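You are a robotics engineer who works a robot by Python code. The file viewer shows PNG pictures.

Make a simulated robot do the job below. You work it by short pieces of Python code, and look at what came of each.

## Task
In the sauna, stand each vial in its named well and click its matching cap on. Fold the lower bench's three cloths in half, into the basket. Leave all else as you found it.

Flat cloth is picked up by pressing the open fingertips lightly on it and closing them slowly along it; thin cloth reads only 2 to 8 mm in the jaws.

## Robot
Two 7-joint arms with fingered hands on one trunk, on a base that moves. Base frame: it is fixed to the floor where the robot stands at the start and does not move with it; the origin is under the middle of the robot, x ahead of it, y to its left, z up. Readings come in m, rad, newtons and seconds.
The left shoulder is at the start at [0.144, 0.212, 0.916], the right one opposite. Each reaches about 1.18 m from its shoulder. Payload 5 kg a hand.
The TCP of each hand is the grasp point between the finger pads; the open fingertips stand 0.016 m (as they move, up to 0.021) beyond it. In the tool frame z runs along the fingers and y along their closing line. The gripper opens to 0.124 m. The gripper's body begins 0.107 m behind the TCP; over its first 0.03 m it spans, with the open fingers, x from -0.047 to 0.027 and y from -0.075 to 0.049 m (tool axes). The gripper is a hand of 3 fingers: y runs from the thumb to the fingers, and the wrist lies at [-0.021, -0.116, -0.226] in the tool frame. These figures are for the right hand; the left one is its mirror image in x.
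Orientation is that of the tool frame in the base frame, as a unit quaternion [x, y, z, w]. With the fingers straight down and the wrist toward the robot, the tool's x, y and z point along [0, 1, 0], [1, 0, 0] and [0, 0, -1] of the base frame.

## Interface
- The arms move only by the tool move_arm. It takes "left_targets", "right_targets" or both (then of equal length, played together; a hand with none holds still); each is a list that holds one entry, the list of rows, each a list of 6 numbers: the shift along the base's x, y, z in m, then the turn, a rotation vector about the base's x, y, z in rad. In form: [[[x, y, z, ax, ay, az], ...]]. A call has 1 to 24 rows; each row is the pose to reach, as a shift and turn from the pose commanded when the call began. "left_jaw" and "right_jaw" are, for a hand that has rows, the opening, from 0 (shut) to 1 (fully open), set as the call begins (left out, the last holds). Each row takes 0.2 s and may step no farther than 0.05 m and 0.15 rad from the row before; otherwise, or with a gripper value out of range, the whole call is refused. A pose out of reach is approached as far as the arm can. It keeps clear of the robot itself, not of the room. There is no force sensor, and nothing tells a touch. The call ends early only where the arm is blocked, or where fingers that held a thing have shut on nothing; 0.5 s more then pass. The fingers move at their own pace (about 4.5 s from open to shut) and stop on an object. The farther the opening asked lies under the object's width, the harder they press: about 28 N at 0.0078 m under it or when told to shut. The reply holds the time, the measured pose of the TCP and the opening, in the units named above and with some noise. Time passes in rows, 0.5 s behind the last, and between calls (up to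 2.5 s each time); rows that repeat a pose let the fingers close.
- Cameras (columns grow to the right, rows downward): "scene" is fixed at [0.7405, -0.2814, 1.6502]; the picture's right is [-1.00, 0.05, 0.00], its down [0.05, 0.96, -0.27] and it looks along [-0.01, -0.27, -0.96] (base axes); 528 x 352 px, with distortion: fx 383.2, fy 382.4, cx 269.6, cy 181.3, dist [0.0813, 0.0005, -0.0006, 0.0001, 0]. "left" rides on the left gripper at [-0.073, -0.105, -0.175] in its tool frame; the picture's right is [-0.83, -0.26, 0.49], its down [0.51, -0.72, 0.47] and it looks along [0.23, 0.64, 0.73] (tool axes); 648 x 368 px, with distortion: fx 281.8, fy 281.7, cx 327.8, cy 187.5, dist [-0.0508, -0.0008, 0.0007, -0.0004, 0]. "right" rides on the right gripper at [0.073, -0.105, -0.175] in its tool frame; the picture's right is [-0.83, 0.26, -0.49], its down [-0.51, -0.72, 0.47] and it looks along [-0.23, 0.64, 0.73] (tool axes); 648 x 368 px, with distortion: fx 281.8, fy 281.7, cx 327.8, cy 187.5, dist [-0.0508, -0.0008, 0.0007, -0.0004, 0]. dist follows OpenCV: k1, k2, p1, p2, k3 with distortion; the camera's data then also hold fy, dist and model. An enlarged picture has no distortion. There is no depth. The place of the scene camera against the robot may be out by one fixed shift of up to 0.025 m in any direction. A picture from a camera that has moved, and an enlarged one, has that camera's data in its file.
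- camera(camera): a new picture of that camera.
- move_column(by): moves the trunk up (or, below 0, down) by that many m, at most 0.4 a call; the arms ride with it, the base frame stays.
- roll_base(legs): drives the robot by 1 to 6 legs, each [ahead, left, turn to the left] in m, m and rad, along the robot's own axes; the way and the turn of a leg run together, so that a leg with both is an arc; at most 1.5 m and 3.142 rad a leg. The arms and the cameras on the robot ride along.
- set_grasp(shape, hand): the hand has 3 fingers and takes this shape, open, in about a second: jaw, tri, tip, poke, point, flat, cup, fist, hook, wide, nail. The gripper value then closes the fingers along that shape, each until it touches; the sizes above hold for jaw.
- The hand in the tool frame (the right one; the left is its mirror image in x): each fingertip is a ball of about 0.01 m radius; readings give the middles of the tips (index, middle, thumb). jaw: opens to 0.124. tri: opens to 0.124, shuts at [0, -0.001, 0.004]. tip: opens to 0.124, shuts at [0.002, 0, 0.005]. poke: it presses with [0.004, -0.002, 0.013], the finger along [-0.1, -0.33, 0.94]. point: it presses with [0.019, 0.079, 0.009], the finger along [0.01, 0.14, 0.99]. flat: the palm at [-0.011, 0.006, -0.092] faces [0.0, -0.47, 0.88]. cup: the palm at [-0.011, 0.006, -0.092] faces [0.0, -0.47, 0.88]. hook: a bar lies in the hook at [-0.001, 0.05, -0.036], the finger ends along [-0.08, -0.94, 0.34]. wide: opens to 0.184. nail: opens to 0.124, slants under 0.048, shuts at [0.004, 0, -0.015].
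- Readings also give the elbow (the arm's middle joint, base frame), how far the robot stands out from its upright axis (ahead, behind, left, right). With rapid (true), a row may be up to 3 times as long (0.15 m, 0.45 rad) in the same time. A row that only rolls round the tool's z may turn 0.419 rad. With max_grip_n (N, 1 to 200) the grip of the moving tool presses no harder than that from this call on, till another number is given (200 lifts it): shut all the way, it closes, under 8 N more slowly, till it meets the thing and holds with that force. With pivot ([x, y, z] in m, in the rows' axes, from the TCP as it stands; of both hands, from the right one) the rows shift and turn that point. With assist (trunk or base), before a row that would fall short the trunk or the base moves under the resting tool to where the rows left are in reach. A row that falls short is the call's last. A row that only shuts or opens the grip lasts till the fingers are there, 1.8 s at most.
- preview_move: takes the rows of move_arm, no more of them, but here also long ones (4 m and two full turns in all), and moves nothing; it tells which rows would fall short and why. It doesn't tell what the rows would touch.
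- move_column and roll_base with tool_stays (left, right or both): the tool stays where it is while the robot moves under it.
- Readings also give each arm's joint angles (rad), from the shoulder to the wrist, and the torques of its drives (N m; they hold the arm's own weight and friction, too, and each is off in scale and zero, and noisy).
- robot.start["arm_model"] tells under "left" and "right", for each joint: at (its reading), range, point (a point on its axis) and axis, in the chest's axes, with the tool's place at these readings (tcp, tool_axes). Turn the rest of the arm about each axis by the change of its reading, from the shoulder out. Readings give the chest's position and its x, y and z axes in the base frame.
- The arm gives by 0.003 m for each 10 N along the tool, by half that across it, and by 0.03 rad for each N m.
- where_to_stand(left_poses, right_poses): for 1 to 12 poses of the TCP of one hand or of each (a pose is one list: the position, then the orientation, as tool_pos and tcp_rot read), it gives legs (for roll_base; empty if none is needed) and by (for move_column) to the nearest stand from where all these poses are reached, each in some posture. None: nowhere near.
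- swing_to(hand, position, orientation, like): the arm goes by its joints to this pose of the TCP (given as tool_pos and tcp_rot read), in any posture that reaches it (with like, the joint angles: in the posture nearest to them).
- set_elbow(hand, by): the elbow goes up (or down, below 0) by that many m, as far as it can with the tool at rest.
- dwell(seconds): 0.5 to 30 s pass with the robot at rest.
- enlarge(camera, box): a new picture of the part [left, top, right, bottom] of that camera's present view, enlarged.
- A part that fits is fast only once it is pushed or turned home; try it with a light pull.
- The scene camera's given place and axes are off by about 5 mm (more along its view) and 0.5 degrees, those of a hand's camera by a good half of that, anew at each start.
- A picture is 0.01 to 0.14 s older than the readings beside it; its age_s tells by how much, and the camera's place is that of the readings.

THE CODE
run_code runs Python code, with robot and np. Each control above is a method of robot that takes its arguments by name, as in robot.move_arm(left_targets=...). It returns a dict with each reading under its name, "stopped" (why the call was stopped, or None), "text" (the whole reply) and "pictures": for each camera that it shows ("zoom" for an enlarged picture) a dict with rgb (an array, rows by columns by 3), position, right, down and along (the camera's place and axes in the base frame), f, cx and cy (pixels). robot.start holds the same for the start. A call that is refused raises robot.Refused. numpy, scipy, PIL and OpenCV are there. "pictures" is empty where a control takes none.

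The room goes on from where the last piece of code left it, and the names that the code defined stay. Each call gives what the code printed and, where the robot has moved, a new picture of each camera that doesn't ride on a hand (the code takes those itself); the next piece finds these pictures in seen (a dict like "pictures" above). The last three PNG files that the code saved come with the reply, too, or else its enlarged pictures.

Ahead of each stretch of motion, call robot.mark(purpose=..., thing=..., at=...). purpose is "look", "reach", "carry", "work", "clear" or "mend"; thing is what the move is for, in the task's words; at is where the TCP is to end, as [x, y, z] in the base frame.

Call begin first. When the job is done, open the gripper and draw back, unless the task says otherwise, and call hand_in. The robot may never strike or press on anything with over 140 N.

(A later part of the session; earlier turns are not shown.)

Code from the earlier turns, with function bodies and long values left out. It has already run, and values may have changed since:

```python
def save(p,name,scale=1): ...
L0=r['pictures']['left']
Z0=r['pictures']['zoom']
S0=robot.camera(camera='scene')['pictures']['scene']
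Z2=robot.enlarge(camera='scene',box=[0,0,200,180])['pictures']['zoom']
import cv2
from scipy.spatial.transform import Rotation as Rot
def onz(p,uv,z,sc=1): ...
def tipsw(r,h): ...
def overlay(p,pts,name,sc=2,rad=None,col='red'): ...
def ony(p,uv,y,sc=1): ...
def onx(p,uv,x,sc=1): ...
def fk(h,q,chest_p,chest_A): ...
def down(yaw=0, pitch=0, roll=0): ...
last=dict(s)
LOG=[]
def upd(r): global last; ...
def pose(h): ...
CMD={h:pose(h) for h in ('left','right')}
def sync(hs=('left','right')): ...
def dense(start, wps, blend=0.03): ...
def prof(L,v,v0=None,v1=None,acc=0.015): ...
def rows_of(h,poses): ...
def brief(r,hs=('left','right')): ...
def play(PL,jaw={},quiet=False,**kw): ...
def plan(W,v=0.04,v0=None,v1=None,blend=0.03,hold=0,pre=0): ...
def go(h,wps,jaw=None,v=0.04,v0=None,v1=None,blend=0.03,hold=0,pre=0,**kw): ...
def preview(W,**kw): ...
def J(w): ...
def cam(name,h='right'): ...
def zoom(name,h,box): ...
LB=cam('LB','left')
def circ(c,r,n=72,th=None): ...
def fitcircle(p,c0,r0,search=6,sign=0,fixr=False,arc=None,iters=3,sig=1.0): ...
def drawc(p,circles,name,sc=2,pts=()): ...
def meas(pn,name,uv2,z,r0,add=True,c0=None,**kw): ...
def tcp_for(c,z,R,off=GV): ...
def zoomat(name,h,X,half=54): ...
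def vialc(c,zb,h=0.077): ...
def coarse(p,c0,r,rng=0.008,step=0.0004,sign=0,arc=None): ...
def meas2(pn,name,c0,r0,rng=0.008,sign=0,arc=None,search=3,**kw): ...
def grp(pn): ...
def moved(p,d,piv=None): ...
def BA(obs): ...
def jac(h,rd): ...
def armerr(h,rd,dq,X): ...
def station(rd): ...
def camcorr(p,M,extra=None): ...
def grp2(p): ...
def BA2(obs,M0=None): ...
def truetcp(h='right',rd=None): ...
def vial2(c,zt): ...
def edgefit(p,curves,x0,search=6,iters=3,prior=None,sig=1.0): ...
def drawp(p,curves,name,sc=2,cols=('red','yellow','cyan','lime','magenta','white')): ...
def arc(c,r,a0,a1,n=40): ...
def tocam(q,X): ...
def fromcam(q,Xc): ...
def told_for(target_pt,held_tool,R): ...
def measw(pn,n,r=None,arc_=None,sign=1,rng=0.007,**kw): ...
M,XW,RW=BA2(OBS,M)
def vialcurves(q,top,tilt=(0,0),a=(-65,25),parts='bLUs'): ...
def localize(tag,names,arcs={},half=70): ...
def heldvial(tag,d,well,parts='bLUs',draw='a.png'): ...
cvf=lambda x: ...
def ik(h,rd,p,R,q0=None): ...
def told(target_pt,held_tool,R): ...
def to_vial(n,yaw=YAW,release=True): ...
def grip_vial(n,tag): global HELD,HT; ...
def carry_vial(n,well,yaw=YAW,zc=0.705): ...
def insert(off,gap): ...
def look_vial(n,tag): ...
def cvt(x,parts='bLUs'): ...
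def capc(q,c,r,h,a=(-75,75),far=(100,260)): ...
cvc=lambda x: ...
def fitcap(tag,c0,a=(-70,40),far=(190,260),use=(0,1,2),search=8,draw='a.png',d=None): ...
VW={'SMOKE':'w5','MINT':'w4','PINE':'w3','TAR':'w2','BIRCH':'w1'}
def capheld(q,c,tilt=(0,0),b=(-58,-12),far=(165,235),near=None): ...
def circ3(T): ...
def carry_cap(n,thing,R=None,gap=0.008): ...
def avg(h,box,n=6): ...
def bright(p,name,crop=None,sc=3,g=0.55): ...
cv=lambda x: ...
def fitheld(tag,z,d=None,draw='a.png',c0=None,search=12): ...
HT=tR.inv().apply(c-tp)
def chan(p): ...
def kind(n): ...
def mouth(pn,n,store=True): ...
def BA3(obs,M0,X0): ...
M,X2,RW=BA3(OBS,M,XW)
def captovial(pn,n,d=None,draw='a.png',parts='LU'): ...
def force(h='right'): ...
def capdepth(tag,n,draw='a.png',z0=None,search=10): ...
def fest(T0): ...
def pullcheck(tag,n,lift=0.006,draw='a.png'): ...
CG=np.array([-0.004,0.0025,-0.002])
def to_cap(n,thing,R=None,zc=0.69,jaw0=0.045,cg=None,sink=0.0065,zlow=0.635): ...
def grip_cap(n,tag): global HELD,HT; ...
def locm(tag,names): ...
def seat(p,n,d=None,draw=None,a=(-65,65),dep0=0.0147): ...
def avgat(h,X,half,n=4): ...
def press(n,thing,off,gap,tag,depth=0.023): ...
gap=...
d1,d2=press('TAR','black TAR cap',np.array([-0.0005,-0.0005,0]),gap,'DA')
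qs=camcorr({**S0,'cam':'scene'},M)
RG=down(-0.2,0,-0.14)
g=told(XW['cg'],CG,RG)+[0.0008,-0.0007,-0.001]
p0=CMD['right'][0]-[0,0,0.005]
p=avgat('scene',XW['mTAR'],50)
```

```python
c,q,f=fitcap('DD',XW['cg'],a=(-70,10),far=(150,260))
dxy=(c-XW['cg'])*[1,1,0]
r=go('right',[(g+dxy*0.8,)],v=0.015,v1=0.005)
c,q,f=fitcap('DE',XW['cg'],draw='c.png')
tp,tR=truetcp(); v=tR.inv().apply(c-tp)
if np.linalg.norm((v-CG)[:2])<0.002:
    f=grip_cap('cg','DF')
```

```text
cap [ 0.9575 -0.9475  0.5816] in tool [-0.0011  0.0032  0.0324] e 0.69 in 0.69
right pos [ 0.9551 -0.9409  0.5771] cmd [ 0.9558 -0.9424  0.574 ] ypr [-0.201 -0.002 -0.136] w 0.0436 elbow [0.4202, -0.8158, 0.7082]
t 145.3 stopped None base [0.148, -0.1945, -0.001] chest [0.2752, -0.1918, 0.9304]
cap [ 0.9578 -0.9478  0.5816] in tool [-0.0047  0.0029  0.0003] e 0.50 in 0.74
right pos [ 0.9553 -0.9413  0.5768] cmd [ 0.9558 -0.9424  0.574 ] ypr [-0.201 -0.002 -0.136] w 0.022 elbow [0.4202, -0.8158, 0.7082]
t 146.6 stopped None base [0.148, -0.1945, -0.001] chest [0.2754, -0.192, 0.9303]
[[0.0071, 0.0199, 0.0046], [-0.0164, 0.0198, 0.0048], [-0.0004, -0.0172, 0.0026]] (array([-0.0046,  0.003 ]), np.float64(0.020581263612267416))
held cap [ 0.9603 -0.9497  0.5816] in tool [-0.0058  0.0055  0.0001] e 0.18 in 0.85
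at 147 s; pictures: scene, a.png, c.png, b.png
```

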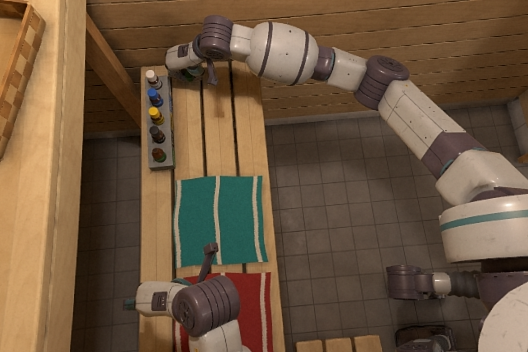

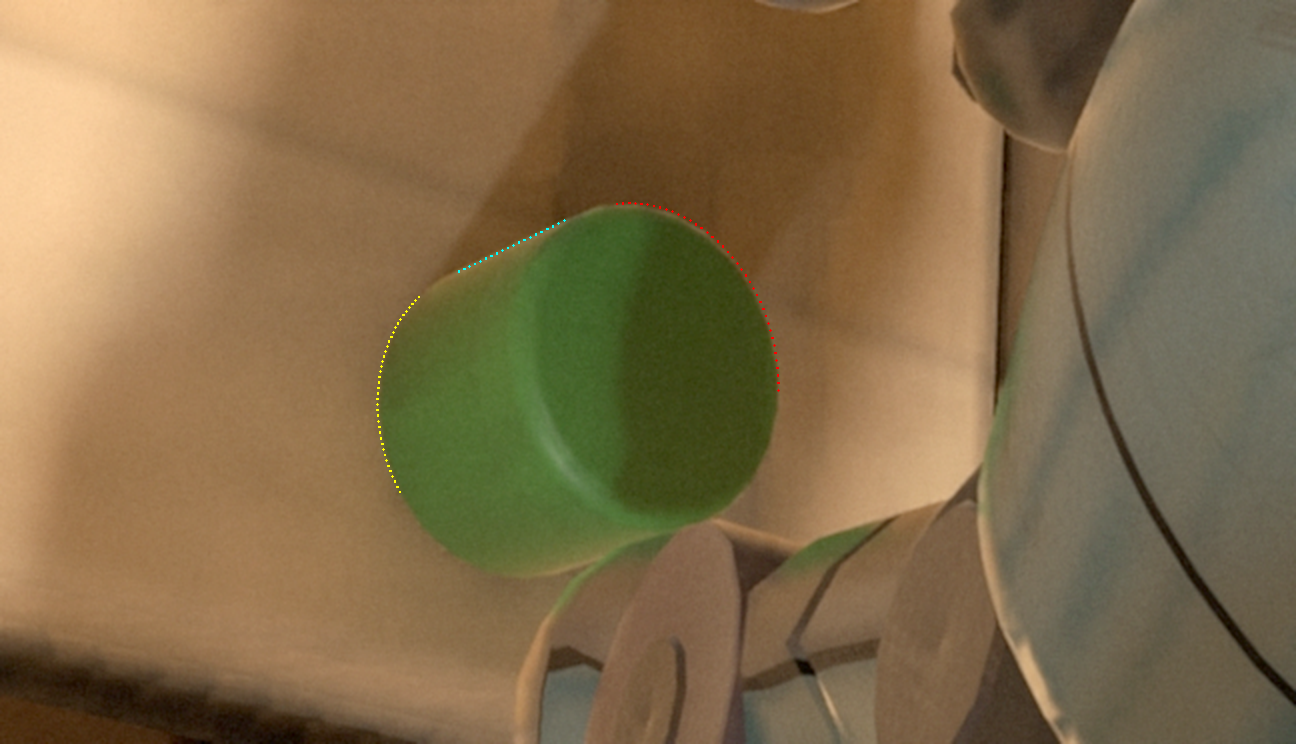

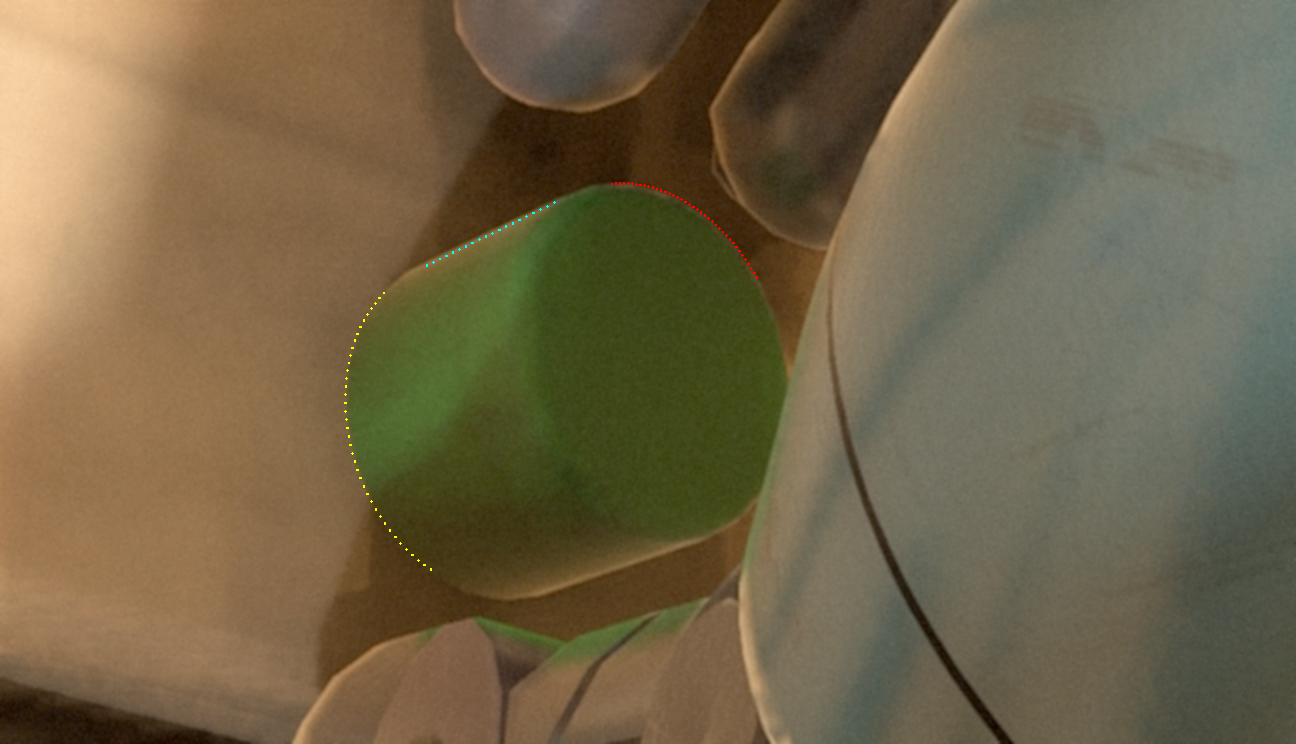

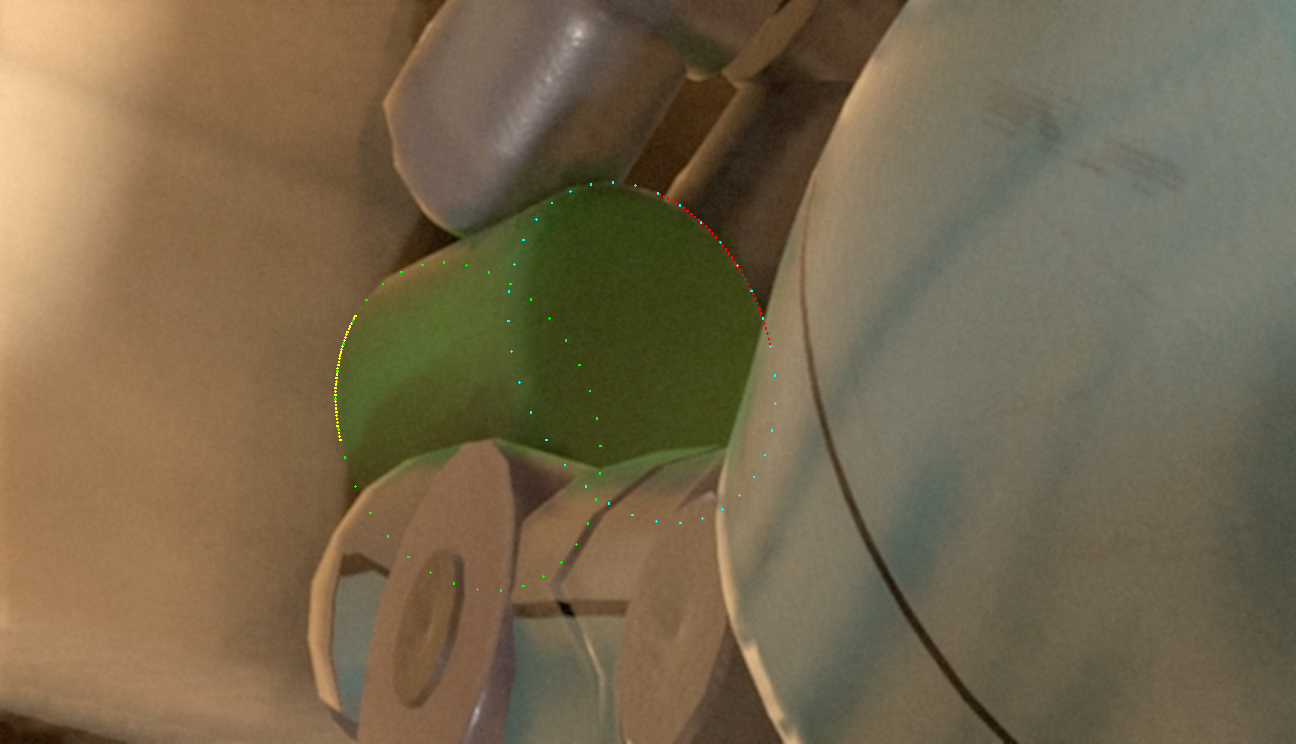

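```python
tgt=told(XW['mBIRCH']+[0,0,0.021+0.005],HT,RG)+[0.0004,-0.001,-0.001]; p0=CMD['right'][0]
robot.mark(purpose='carry',thing='green BIRCH cap',at=list(tgt-[0,0,0.019]))
go('right',[(p0+[0,0.004,0.04],),(np.array([0.965,-0.80,0.68]),),(tgt+[-0.025,0,0.018],),(tgt+[0,0,0.014],),(tgt,)],blend=0.03,v1=0.006)
print(last['right_fingertips'])
p=zoomat('DGv','right',XW['mBIRCH'],70)
az=np.degrees(np.arctan2(*(p['position']-XW['w1'])[[1,0]])); q=camcorr(p,M)
cw,_,e,f=fitcircle(q,XW['w1'],RW,search=8,sign=1,fixr=True,arc=(az-50,az+60)); print('well seen',cw-XW['w1'],e,f)
d=np.r_[(XW['w1']-cw),0,0,0]
off,gap=captovial('DGv','BIRCH',d)
```

```text
right pos [ 1.0302 -0.6703  0.6712] cmd [ 1.0306 -0.6713  0.6701] ypr [-0.201  0.003 -0.143] w 0.0194 elbow [0.542, -0.7441, 0.6923]
t 149.4 stopped None base [0.148, -0.1945, -0.001] chest [0.2754, -0.1922, 0.9312]
[[0.009, 0.0187, 0.0037], [-0.0157, 0.0184, 0.0052], [0.0015, -0.0185, 0.0028]]
well seen [ 0.0002 -0.0003  0.    ] 0.3326363004493677 0.8333333333333334
cap pred [ 1.0347 -0.6782  0.6737] fit [ 1.0335 -0.6777  0.0178 -0.001 ] e 0.20 in 0.96 | vial fit-model [ 0.0003 -0.0006] e 0.71 in 0.90
off [ 0.0018 -0.0014  0.    ] gap 0.0046
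at 149 s; pictures: scene, a.png
```

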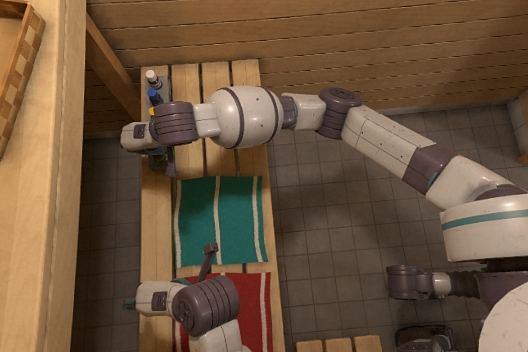

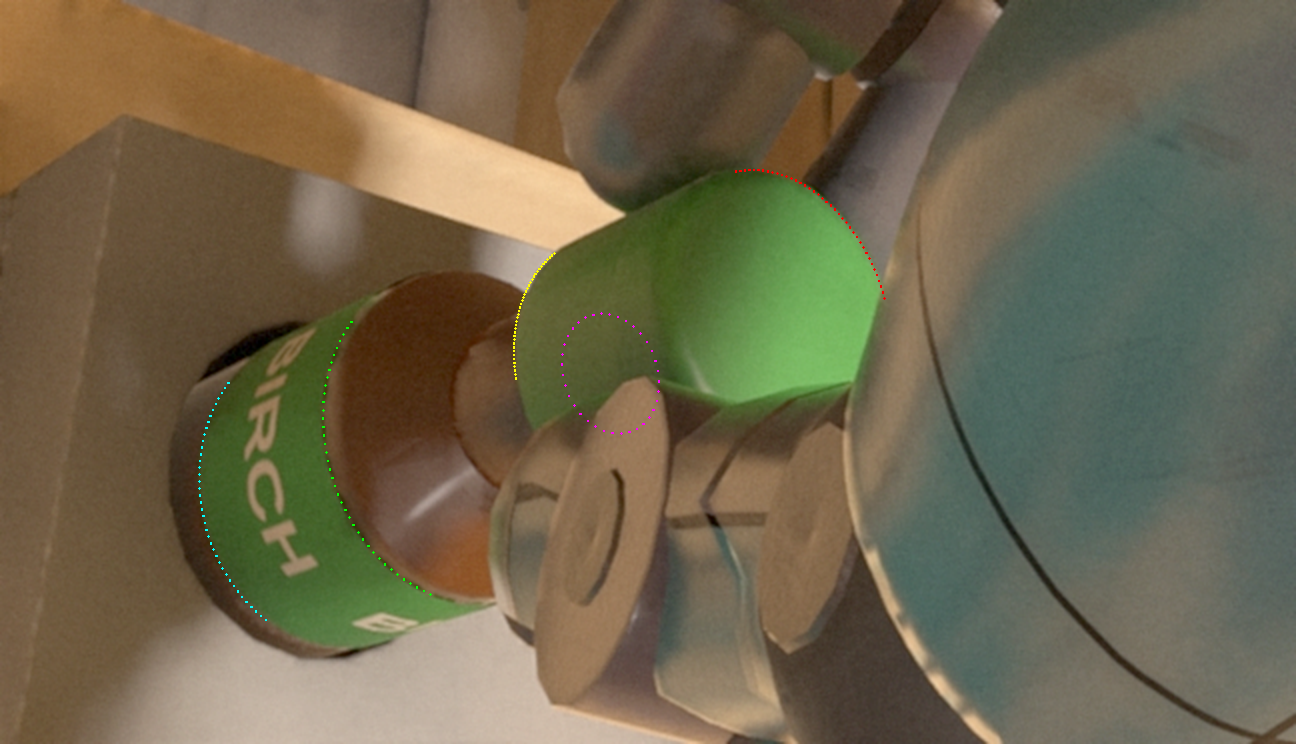

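```python
d1,d2=press('BIRCH','green BIRCH cap',np.array([0.0015,-0.001,0]),gap,'DH'); print(d1,d2)
if d2 and d2-d1>0.0004: up=pullcheck('DI','BIRCH',lift=0.005,draw='c.png')
```

```text
cap if held: over neck 0.0143 lateral [ 0.0013 -0.0013] | seen on axis: 0.0135 side 0.0000 e 0.31 in 0.94 vial [ 0.0002 -0.0008] lag [-0.0006  0.0006  0.0042]
right pos [ 1.0319 -0.6707  0.645 ] cmd [ 1.0321 -0.6723  0.628 ] ypr [-0.202 -0.017 -0.143] w 0.0187 elbow [0.531, -0.745, 0.6821]
t 153.1 stopped None base [0.148, -0.1945, -0.001] chest [0.2735, -0.191, 0.9309]
[[0.0079, 0.0179, 0.0037], [-0.0168, 0.0184, 0.0042], [0.0004, -0.0164, 0.0027]] F [ 1.0875  0.68   25.689 ]
cap if held: over neck 0.0212 lateral [ 0.0014 -0.0004] | seen on axis: 0.0144 side 0.0003 e 0.42 in 0.86 vial [ 0.0001 -0.001 ] lag [-0.0002  0.0016  0.017 ]
0.013542859726284329 0.014434593190705614
right pos [ 1.0312 -0.6718  0.6506] cmd [ 1.0321 -0.6723  0.65  ] ypr [-0.2   -0.    -0.142] w 0.0165 elbow [0.5349, -0.7449, 0.6851]
t 154.2 stopped None base [0.148, -0.1945, -0.001] chest [0.2756, -0.1923, 0.9307]
vial lifted by 0.0038 (array([ 0.0038, -0.0007]), 0.29677701919649796, 0.7875) [[0.0088, 0.0173, 0.0047], [-0.0165, 0.0192, 0.0051], [0.0011, -0.0167, 0.0028]]
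at 154 s; pictures: scene, a.png, b.png, c.png
```

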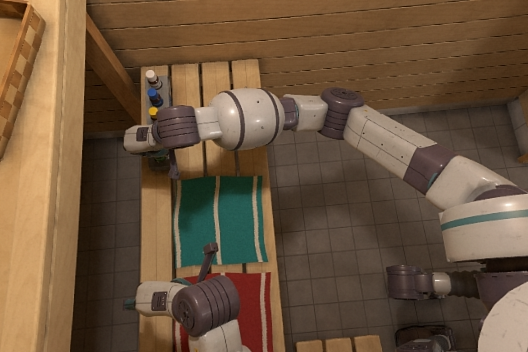

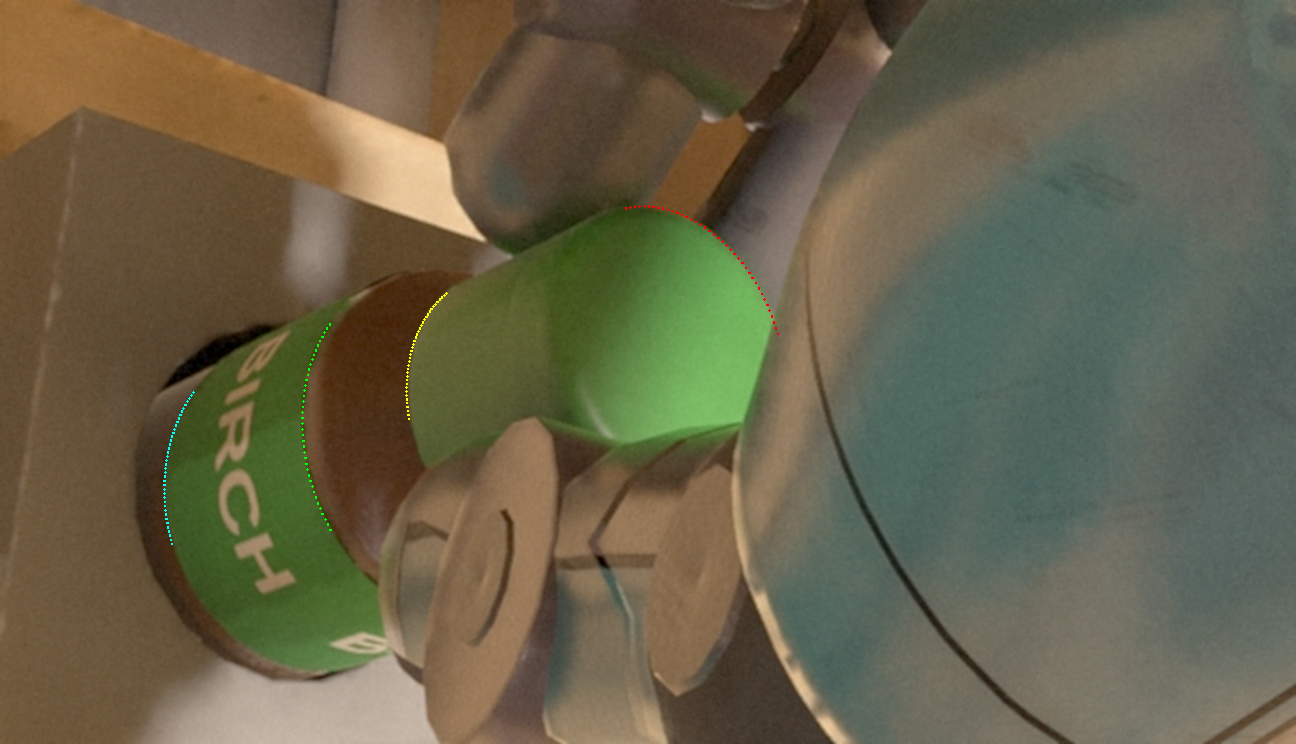

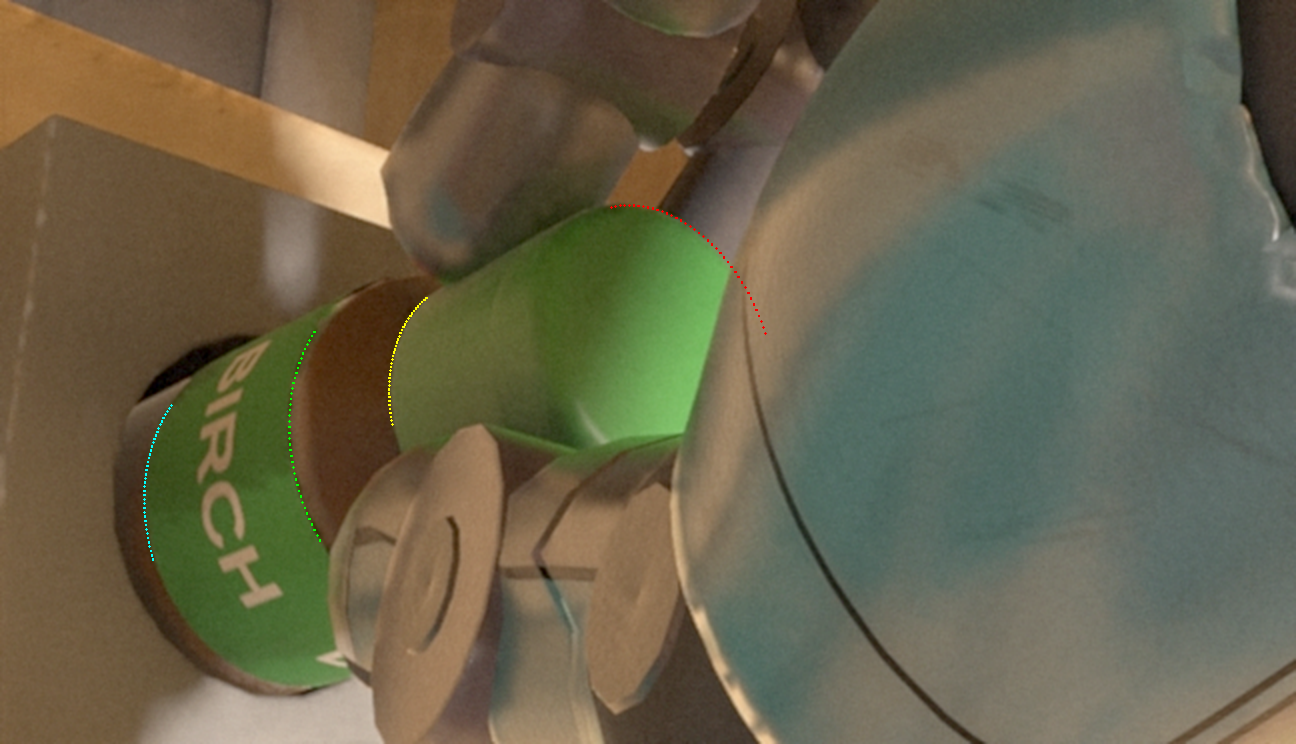

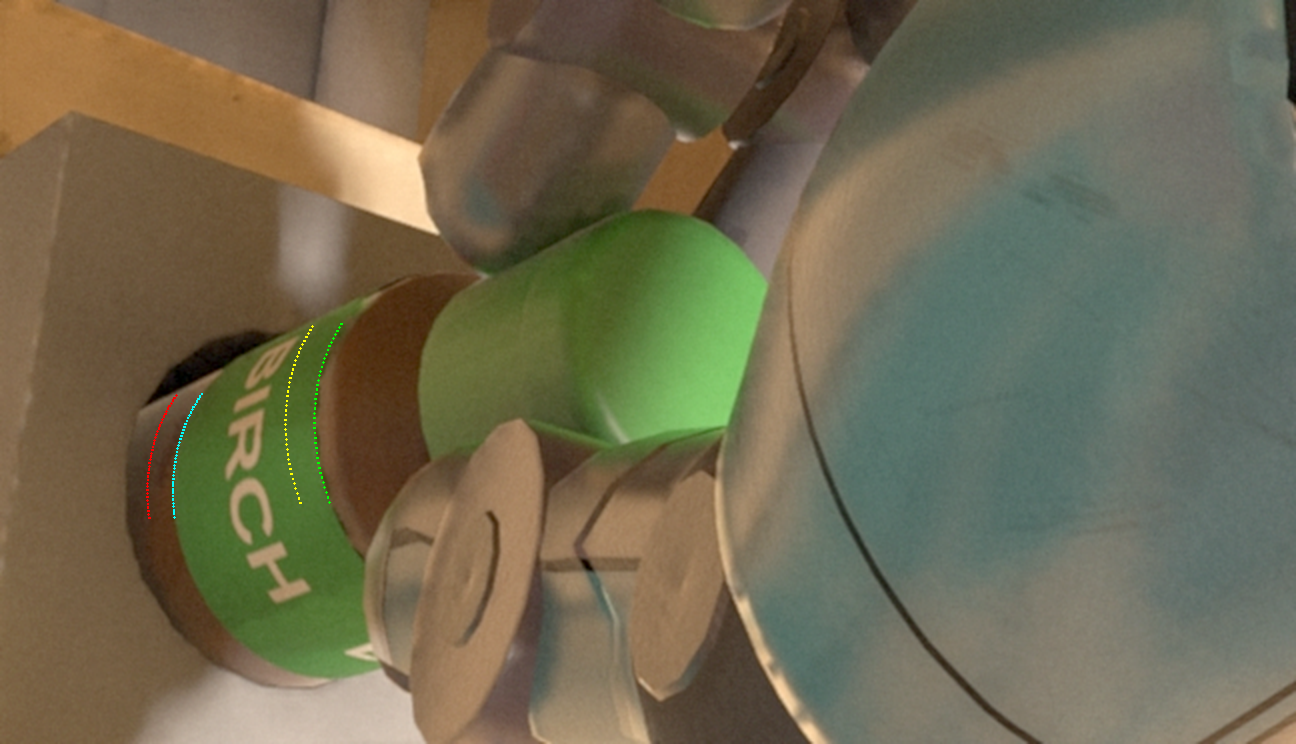

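```python
import re,ast
def parse(t):
    d={}
    for line in t.split('\n'):
        if ': ' in line:
            k,v=line.split(': ',1)
            try: d[k]=ast.literal_eval(v)
            except Exception: pass
    return d
RD=[parse(t) for t in LOG]
def swivel(h,rd):
    t,A,pts=fk(h,rd[h+'_joint angles'],np.array(rd['chest position']),rd['chest axes']); S,E,Wp=pts[1],pts[3],pts[5]
    a=(Wp-S)/np.linalg.norm(Wp-S); e=E-S-a*np.dot(E-S,a); dn=np.array([0,0,-1.])+a*a[2]; dn/=np.linalg.norm(dn); out=np.cross(a,dn)*(1 if h=='right' else -1)
    return round(float(np.degrees(np.arctan2(-e@out,e@dn))),1),round(float(np.linalg.norm(Wp-S)),3)
prev=None
for rd in RD[1:]:
    if prev is not None and np.linalg.norm(np.array(rd['right_tool_pos'])-prev['right_tool_pos'])>0.1:
        e=ik('right',prev,np.array(rd['right_tool_pos']),Rot.from_quat(rd['right_tcp_rot']))
        print(rd['t'],rd['right_tool_pos'],'swivel',swivel('right',prev),'->',swivel('right',rd),'min-norm',swivel('right',e),rd['right_joint angles'])
    prev=rd
print(swivel('left',last))
r=robot.preview_move(right_targets=[[[0,0,0.04,0,0,0]]]); print(r.keys(),r['text'])
```

```text
21.3 [1.0521, -0.9085, 0.6503] swivel (55.4, 0.521) -> (44.2, 0.811) min-norm (43.1, 0.812) [1.595, 0.918, -0.232, 1.15, 0.792, -1.297, 0.082]
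29.0 [0.775, -0.8001, 0.6088] swivel (45.2, 0.812) -> (50.9, 0.537) min-norm (61.1, 0.537) [0.569, 0.908, 0.548, 2.058, 0.826, -1.466, 0.347]
34.0 [1.0483, -0.8478, 0.6437] swivel (50.8, 0.537) -> (47.0, 0.774) min-norm (44.5, 0.774) [1.522, 0.915, -0.246, 1.309, 0.771, -1.33, 0.215]
40.0 [0.8023, -0.9238, 0.6083] swivel (47.7, 0.776) -> (47.9, 0.648) min-norm (62.4, 0.648) [0.681, 0.953, 0.567, 1.742, 0.904, -1.389, 0.098]
45.3 [1.0444, -0.7901, 0.6449] swivel (47.9, 0.648) -> (46.0, 0.74) min-norm (43.0, 0.74) [1.482, 0.876, -0.23, 1.438, 0.71, -1.398, 0.312]
50.9 [0.9219, -0.6753, 0.6097] swivel (46.6, 0.743) -> (53.6, 0.582) min-norm (53.9, 0.582) [1.122, 0.946, -0.115, 1.936, 0.682, -1.497, 0.621]
55.0 [1.0381, -0.7317, 0.6444] swivel (53.6, 0.582) -> (46.2, 0.707) min-norm (46.5, 0.708) [1.461, 0.848, -0.251, 1.552, 0.67, -1.459, 0.414]
60.9 [0.9236, -0.7958, 0.6093] swivel (46.7, 0.711) -> (55.1, 0.646) min-norm (56.9, 0.646) [1.051, 1.019, 0.024, 1.747, 0.805, -1.365, 0.421]
65.3 [1.0367, -0.6737, 0.6449] swivel (55.1, 0.646) -> (45.9, 0.682) min-norm (45.8, 0.682) [1.461, 0.806, -0.29, 1.637, 0.62, -1.511, 0.503]
71.5 [0.8491, -0.6687, 0.5785] swivel (46.2, 0.69) -> (57.3, 0.521) min-norm (60.1, 0.521) [0.84, 0.976, 0.056, 2.1, 0.674, -1.452, 0.67]
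76.6 [1.0552, -0.9011, 0.673] swivel (57.3, 0.523) -> (42.3, 0.809) min-norm (42.7, 0.809) [1.625, 0.904, -0.222, 1.161, 0.766, -1.34, 0.087]
79.9 [0.9291, -0.6694, 0.621] swivel (42.3, 0.809) -> (54.5, 0.602) min-norm (53.8, 0.602) [1.145, 0.977, -0.11, 1.878, 0.888, -1.395, 0.319]
89.3 [1.0521, -0.9016, 0.6722] swivel (57.3, 0.532) -> (42.6, 0.807) min-norm (43.1, 0.807) [1.613, 0.911, -0.216, 1.171, 0.782, -1.337, 0.082]
103.0 [0.8627, -0.7395, 0.577] swivel (43.3, 0.808) -> (58.9, 0.569) min-norm (60.5, 0.569) [0.806, 1.016, 0.133, 1.97, 0.745, -1.361, 0.564]
106.9 [1.0468, -0.8443, 0.6699] swivel (58.9, 0.569) -> (45.3, 0.771) min-norm (45.5, 0.771) [1.555, 0.911, -0.234, 1.321, 0.766, -1.382, 0.213]
116.5 [0.8288, -0.8093, 0.576] swivel (46.0, 0.772) -> (53.3, 0.588) min-norm (64.4, 0.588) [0.686, 0.946, 0.368, 1.918, 0.794, -1.37, 0.36]
120.5 [1.0423, -0.7868, 0.6694] swivel (53.3, 0.588) -> (44.2, 0.736) min-norm (44.0, 0.736) [1.51, 0.871, -0.213, 1.452, 0.707, -1.45, 0.305]
130.5 [0.8702, -0.8701, 0.5762] swivel (44.7, 0.739) -> (55.0, 0.658) min-norm (59.5, 0.659) [0.812, 1.012, 0.274, 1.71, 0.859, -1.288, 0.269]
134.3 [1.0386, -0.7282, 0.6696] swivel (54.9, 0.659) -> (45.3, 0.704) min-norm (44.5, 0.704) [1.494, 0.848, -0.251, 1.564, 0.674, -1.496, 0.415]
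144.1 [0.9546, -0.9395, 0.6095] swivel (45.9, 0.704) -> (54.6, 0.753) min-norm (56.0, 0.752) [1.232, 1.059, -0.065, 1.391, 0.859, -1.241, 0.023]
149.4 [1.0302, -0.6703, 0.6712] swivel (55.2, 0.758) -> (47.1, 0.672) min-norm (46.2, 0.672) [1.52, 0.813, -0.344, 1.669, 0.585, -1.581, 0.389]
(72.7, 0.629)
dict_keys(['stopped', 'text', 'every row is in reach', 'right fingertips at the last pose, as now bent (base frame)', 'pictures']) every row is in reach
right fingertips at the last pose, as now bent (base frame): [[1.051, -0.667, 0.685], [1.047, -0.692, 0.688], [1.015, -0.668, 0.688]]
at 154 s; pictures: scene
```

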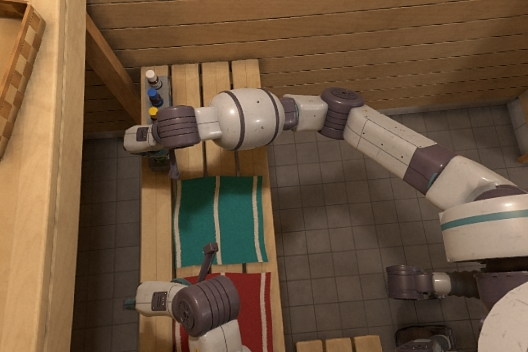

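```python
qs=camcorr({**S0,'cam':'scene'},M); ZB=0.5635
def outline(p,mask,z,sc=1):
    cs,_=cv2.findContours(mask.astype(np.uint8),cv2.RETR_EXTERNAL,cv2.CHAIN_APPROX_NONE); c=max(cs,key=cv2.contourArea)[:,0]
    return np.array([onz(p,uv,z,sc) for uv in c[::2]])
for nm,pts in dict(teal=[(787,528),(653,527),(528,541),(521,670),(528,803),(657,794),(803,785),(789,660)],red=[(812,817),(668,818),(531,834),(525,1000),(817,1000)]).items():
    print(nm); print(np.array([onz(qs,uv,ZB+0.002,3) for uv in pts])[:,:2].T)
print('stripe',[onz(qs,uv,ZB,3)[:2] for uv in [(653,530),(648,660),(657,790),(668,820),(663,940),(668,1050)]])
print('gaps',[onz(qs,uv,ZB,3)[:2] for uv in [(617,520),(714,520),(628,808),(733,803)]])
q2=camcorr({**Z2,'cam':'scene'},M)
for z in (0.99,1.0,1.01):
    print('basket',z,onz(q2,(207,97),z,2),onz(q2,(35,632),z,2),'edge',onz(qs,(180,40),z,3),onz(qs,(112,1050),z,3))
for nm,pp in (('L0',L0),('LB',LB)):
    pts=dict(L0=[(1005,177),(977,199),(680,388),(822,733),(634,375),(741,700)],LB=[(1263,250),(856,483),(822,511),(463,587),(508,693)])[nm]
    print(nm,np.array([onz(pp,uv,0.568,2) for uv in pts])[:,:2].T)
Zc=zoom('tmp','scene',[165,165,285,245]); save(Zc,'a.png',2)
```

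```text
teal
[[ 0.7473  0.8775  0.9979  1.0014  0.9915  0.8753  0.7423  0.7505]
 [-0.6173 -0.6244 -0.6157 -0.4898 -0.3679 -0.3698 -0.3715 -0.4872]]
red
[[ 0.7354  0.8654  0.988   0.9886  0.738 ]
 [-0.3429 -0.3482 -0.3406 -0.2035 -0.1907]]
stripe [array([ 0.8778, -0.6219]), array([ 0.8833, -0.4939]), array([ 0.8755, -0.3735]), array([ 0.8657, -0.3465]), array([ 0.8706, -0.2451]), array([ 0.8666, -0.1577])]
gaps [array([ 0.9127, -0.6337]), array([ 0.8182, -0.6294]), array([ 0.9018, -0.3589]), array([ 0.8066, -0.3586])]
basket 0.99 [ 1.1432 -0.8159  0.99  ] [ 1.1894 -0.5373  0.99  ] edge [ 1.1189 -0.8351  0.99  ] [ 1.0916 -0.2299  0.99  ]
basket 1.0 [ 1.1369 -0.8078  1.    ] [ 1.1824 -0.5335  1.    ] edge [ 1.113  -0.8267  1.    ] [ 1.0861 -0.2309  1.    ]
basket 1.01 [ 1.1305 -0.7997  1.01  ] [ 1.1753 -0.5298  1.01  ] edge [ 1.107  -0.8183  1.01  ] [ 1.0805 -0.2319  1.01  ]
L0 [[ 0.9955  0.9914  0.9813  0.739   1.0183  0.7674]
 [-0.3586 -0.3347 -0.0844 -0.0899 -0.0514 -0.0536]]
LB [[ 1.003   0.9955  0.9896  1.0637  0.9715]
 [-0.6085 -0.3592 -0.3338 -0.05   -0.0862]]
at 154 s; pictures: a.png
```

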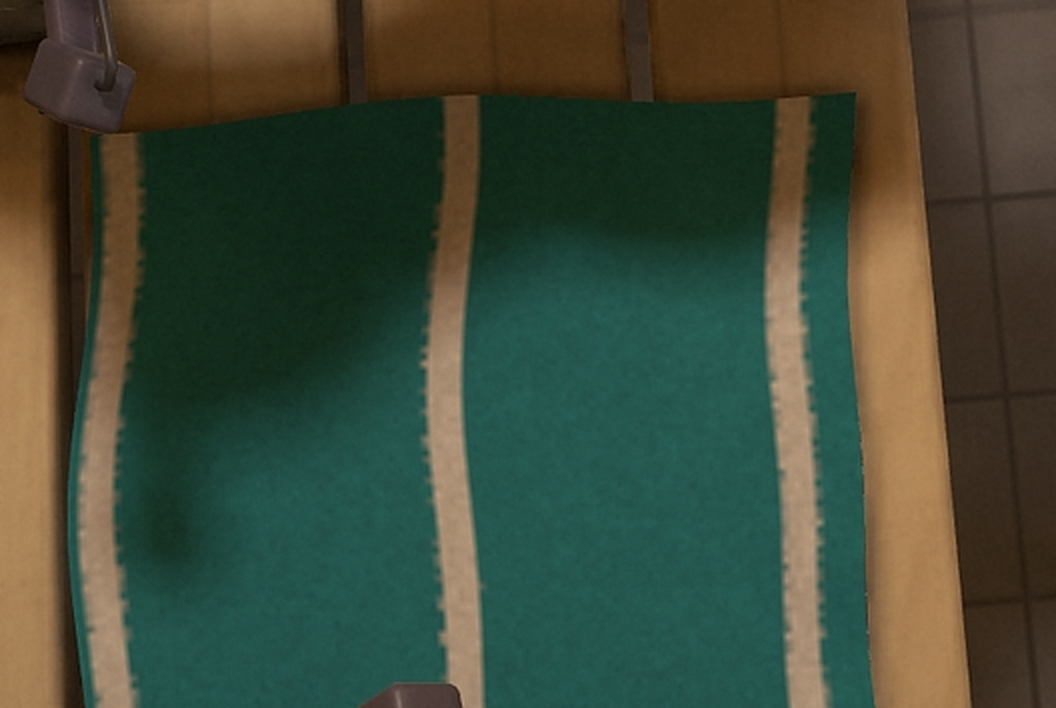

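```python
p0=CMD['right'][0]-[0,0,0.005]
go('right',[(p0,)],v=0.004,quiet=True)
robot.mark(purpose='clear',thing='BIRCH vial',at=[p0[0],p0[1],0.69])
go('right',[(p0+[0,0,0.0005],)],jaw=J(0.046),hold=2,quiet=True,max_grip_n=200)
sync(['left'])
W={'right':[(np.r_[p0[:2],0.695],),(np.array([0.97,-0.64,0.70]),down(0.0,0.03)),(np.array([0.872,-0.590,0.68]),)],
   'left':[(np.array([0.93,-0.31,0.715]),down(0,0.03)),(np.array([0.870,-0.385,0.68]),)]}
r=preview(W)
if r['text'].startswith('every'):
    robot.mark(purpose='reach',thing='teal cloth',at=[0.872,-0.59,0.578])
    r=play(plan(W),{'left':J(0.046),'right':J(0.046)})
    p=avgat('scene',XW['mTAR'],60); save({'rgb':p['rgb']},'a.png',2); SEAT=p
    save(cam('EAr','right'),'b.png',2); save(cam('EAl','left'),'c.png',2)
    print(swivel('right',last),swivel('left',last),last['stands out'])
```

```text
every row is in reach
left fingertips at the last pose, as now bent (base frame): [[0.941, -0.395, 0.678], [0.942, -0.37, 0.677], [0.798, -0.385, 0.675]]
right fingertips at the last pose, as now bent (base frame): [[0.905, -0.58, 0.677], [0.905, -0.605, 0.677], [0.838, -0.59, 0.676]]
right pos [ 0.8712 -0.5892  0.6814] cmd [ 0.872 -0.59   0.68 ] ypr [ 0.    -0.033 -0.001] w 0.044 elbow [0.4198, -0.794, 0.6691]
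left pos [ 0.8697 -0.3851  0.6804] cmd [ 0.87  -0.385  0.68 ] ypr [-0.003 -0.028 -0.003] w 0.0451 elbow [0.7582, 0.0732, 0.8259]
t 159.4 stopped None base [0.148, -0.1945, -0.001] chest [0.2757, -0.1922, 0.9302]
(51.7, 0.503) (76.3, 0.596) [0.8, 0.3, 0.34, 0.7]
at 159 s; pictures: scene, a.png, b.png, c.png
```

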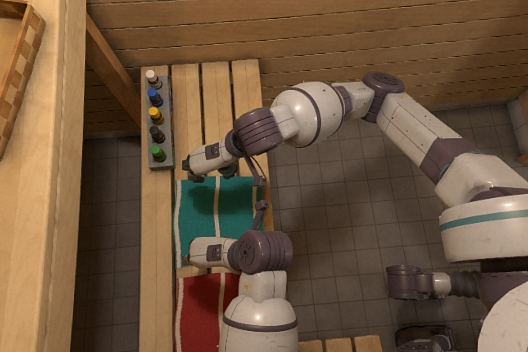

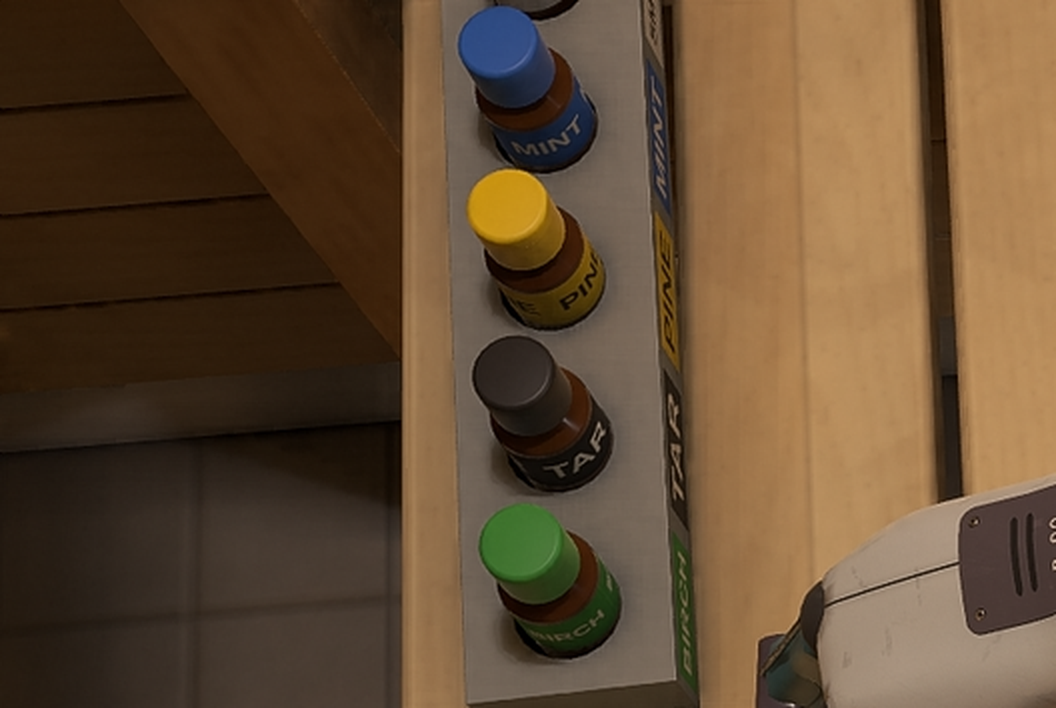

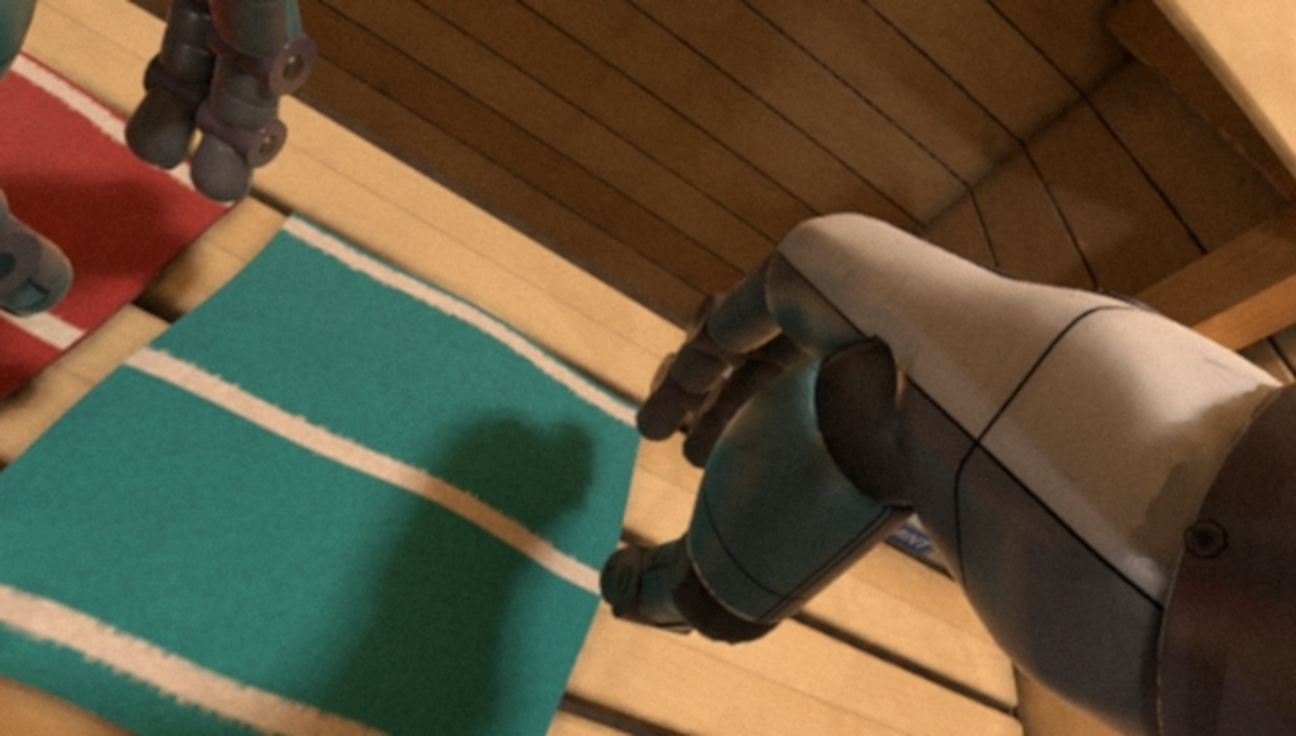

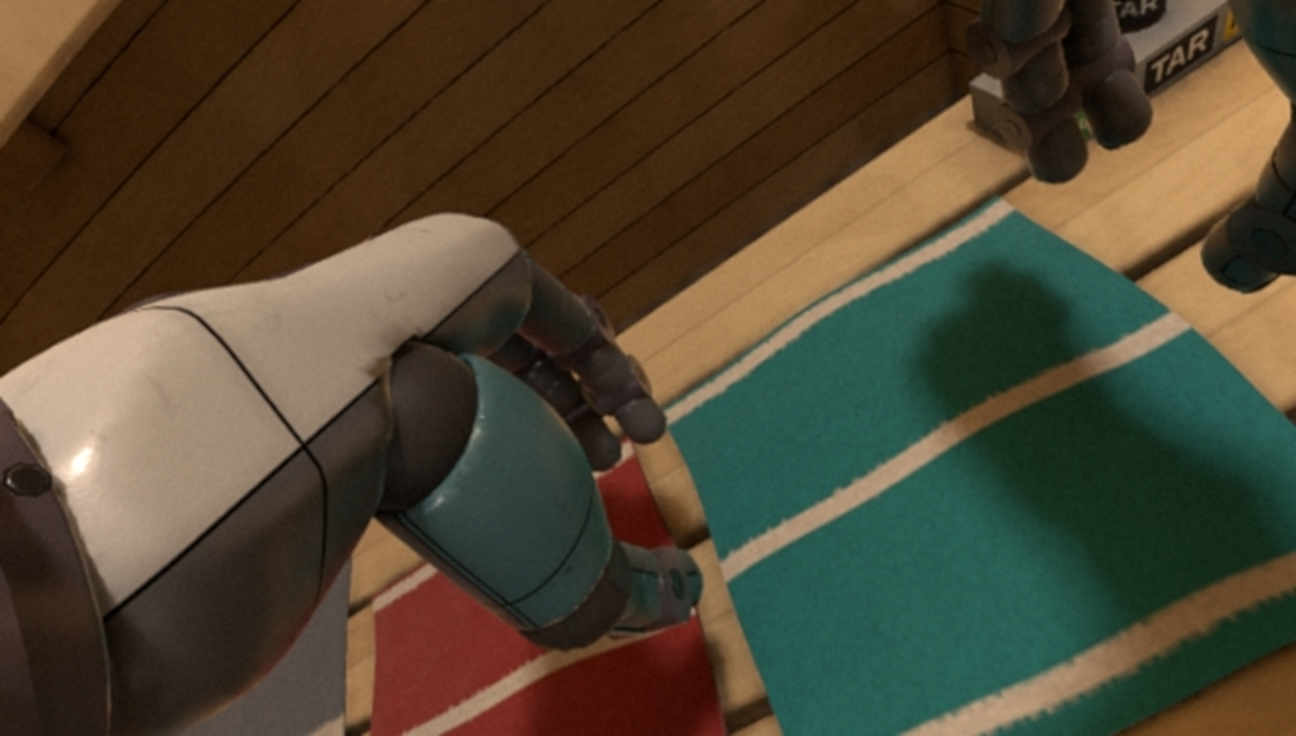

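```python
for n in VW:
    p=avgat('scene',XW['m'+n]-[0,0,0.015],44,6); seat(p,n,dep0=0.0141)
    if n=='TAR':
        q=camcorr(p,M); m=XW['mTAR']
        xv,ev,fv=edgefit(chan(q),lambda x:vialcurves(q,[x[0],x[1],m[2]],a=(-50,65),parts='U'),m[:2],search=6,iters=4,sig=0.7)
        cvs=lambda x:capheld(q,[xv[0],xv[1],m[2]+0.021-x[0]],b=(-65,65),far=(110,250))
        x,e,f=edgefit(q,cvs,[0.0141],search=5,iters=3,sig=0.7); print(' TAR by colour',xv-XW['w2'][:2],ev,fv,x,e,f)
        drawp(q,cvs(x)+vialcurves(q,np.r_[xv,m[2]],a=(-65,65),parts='LU'),'a.png',3)
def PQ(p,R): return list(map(float,p))+list(map(float,R.as_quat()))
Rp=[PQ((0.872,-0.59,0.575),down()),PQ((0.9,-0.01,0.575),down()),PQ((1.314,-0.80,1.04),down(-0.17,0.35)),PQ((1.2,-0.78,1.22),down(-0.17,0.6))]
Lp=[PQ((0.87,-0.39,0.575),down()),PQ((0.9,0.19,0.575),down()),PQ((1.346,-0.60,1.04),down(-0.17,0.35)),PQ((1.23,-0.58,1.22),down(-0.17,0.6))]
print(robot.where_to_stand(left_poses=Lp,right_poses=Rp)['text'])
print(robot.where_to_stand(left_poses=[Lp[0]]+Lp[2:],right_poses=[Rp[0]]+Rp[2:])['text'])
print(robot.where_to_stand(left_poses=Lp[2:],right_poses=Rp[2:])['text'])
```

```text
SMOKE vial-well [ 0.0011 -0.0005] (0.10 0.95) depth 0.0147 (0.20 1.00) rim 0.0146 top 0.0148
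MINT vial-well [-0.0027  0.0013] (1.64 0.38) depth 0.0118 (0.88 0.59) rim 0.0116 top 0.0119
PINE vial-well [-0.0019  0.0008] (0.50 0.60) depth 0.0145 (0.11 0.97) rim 0.0145 top 0.0145
TAR vial-well [-0.0015  0.0028] (0.61 0.61) depth 0.0112 (1.60 0.29) rim 0.0108 top 0.0116
 TAR by colour [-0.0011 -0.0001] 0.3042729694577205 1.0 [0.0163] 0.10399167157086925 1.0
BIRCH vial-well [-0.0028 -0.0002] (1.22 0.47) depth 0.0127 (0.89 0.69) rim 0.0126 top 0.0128
legs: [[0.3, -0.225, 0.0]]
by: 0.2
legs: [[0.3, -0.225, 0.0]]
by: 0.2
legs: [[0.3, -0.225, 0.0]]
by: 0.0
at 159 s; pictures: scene, a.png
```

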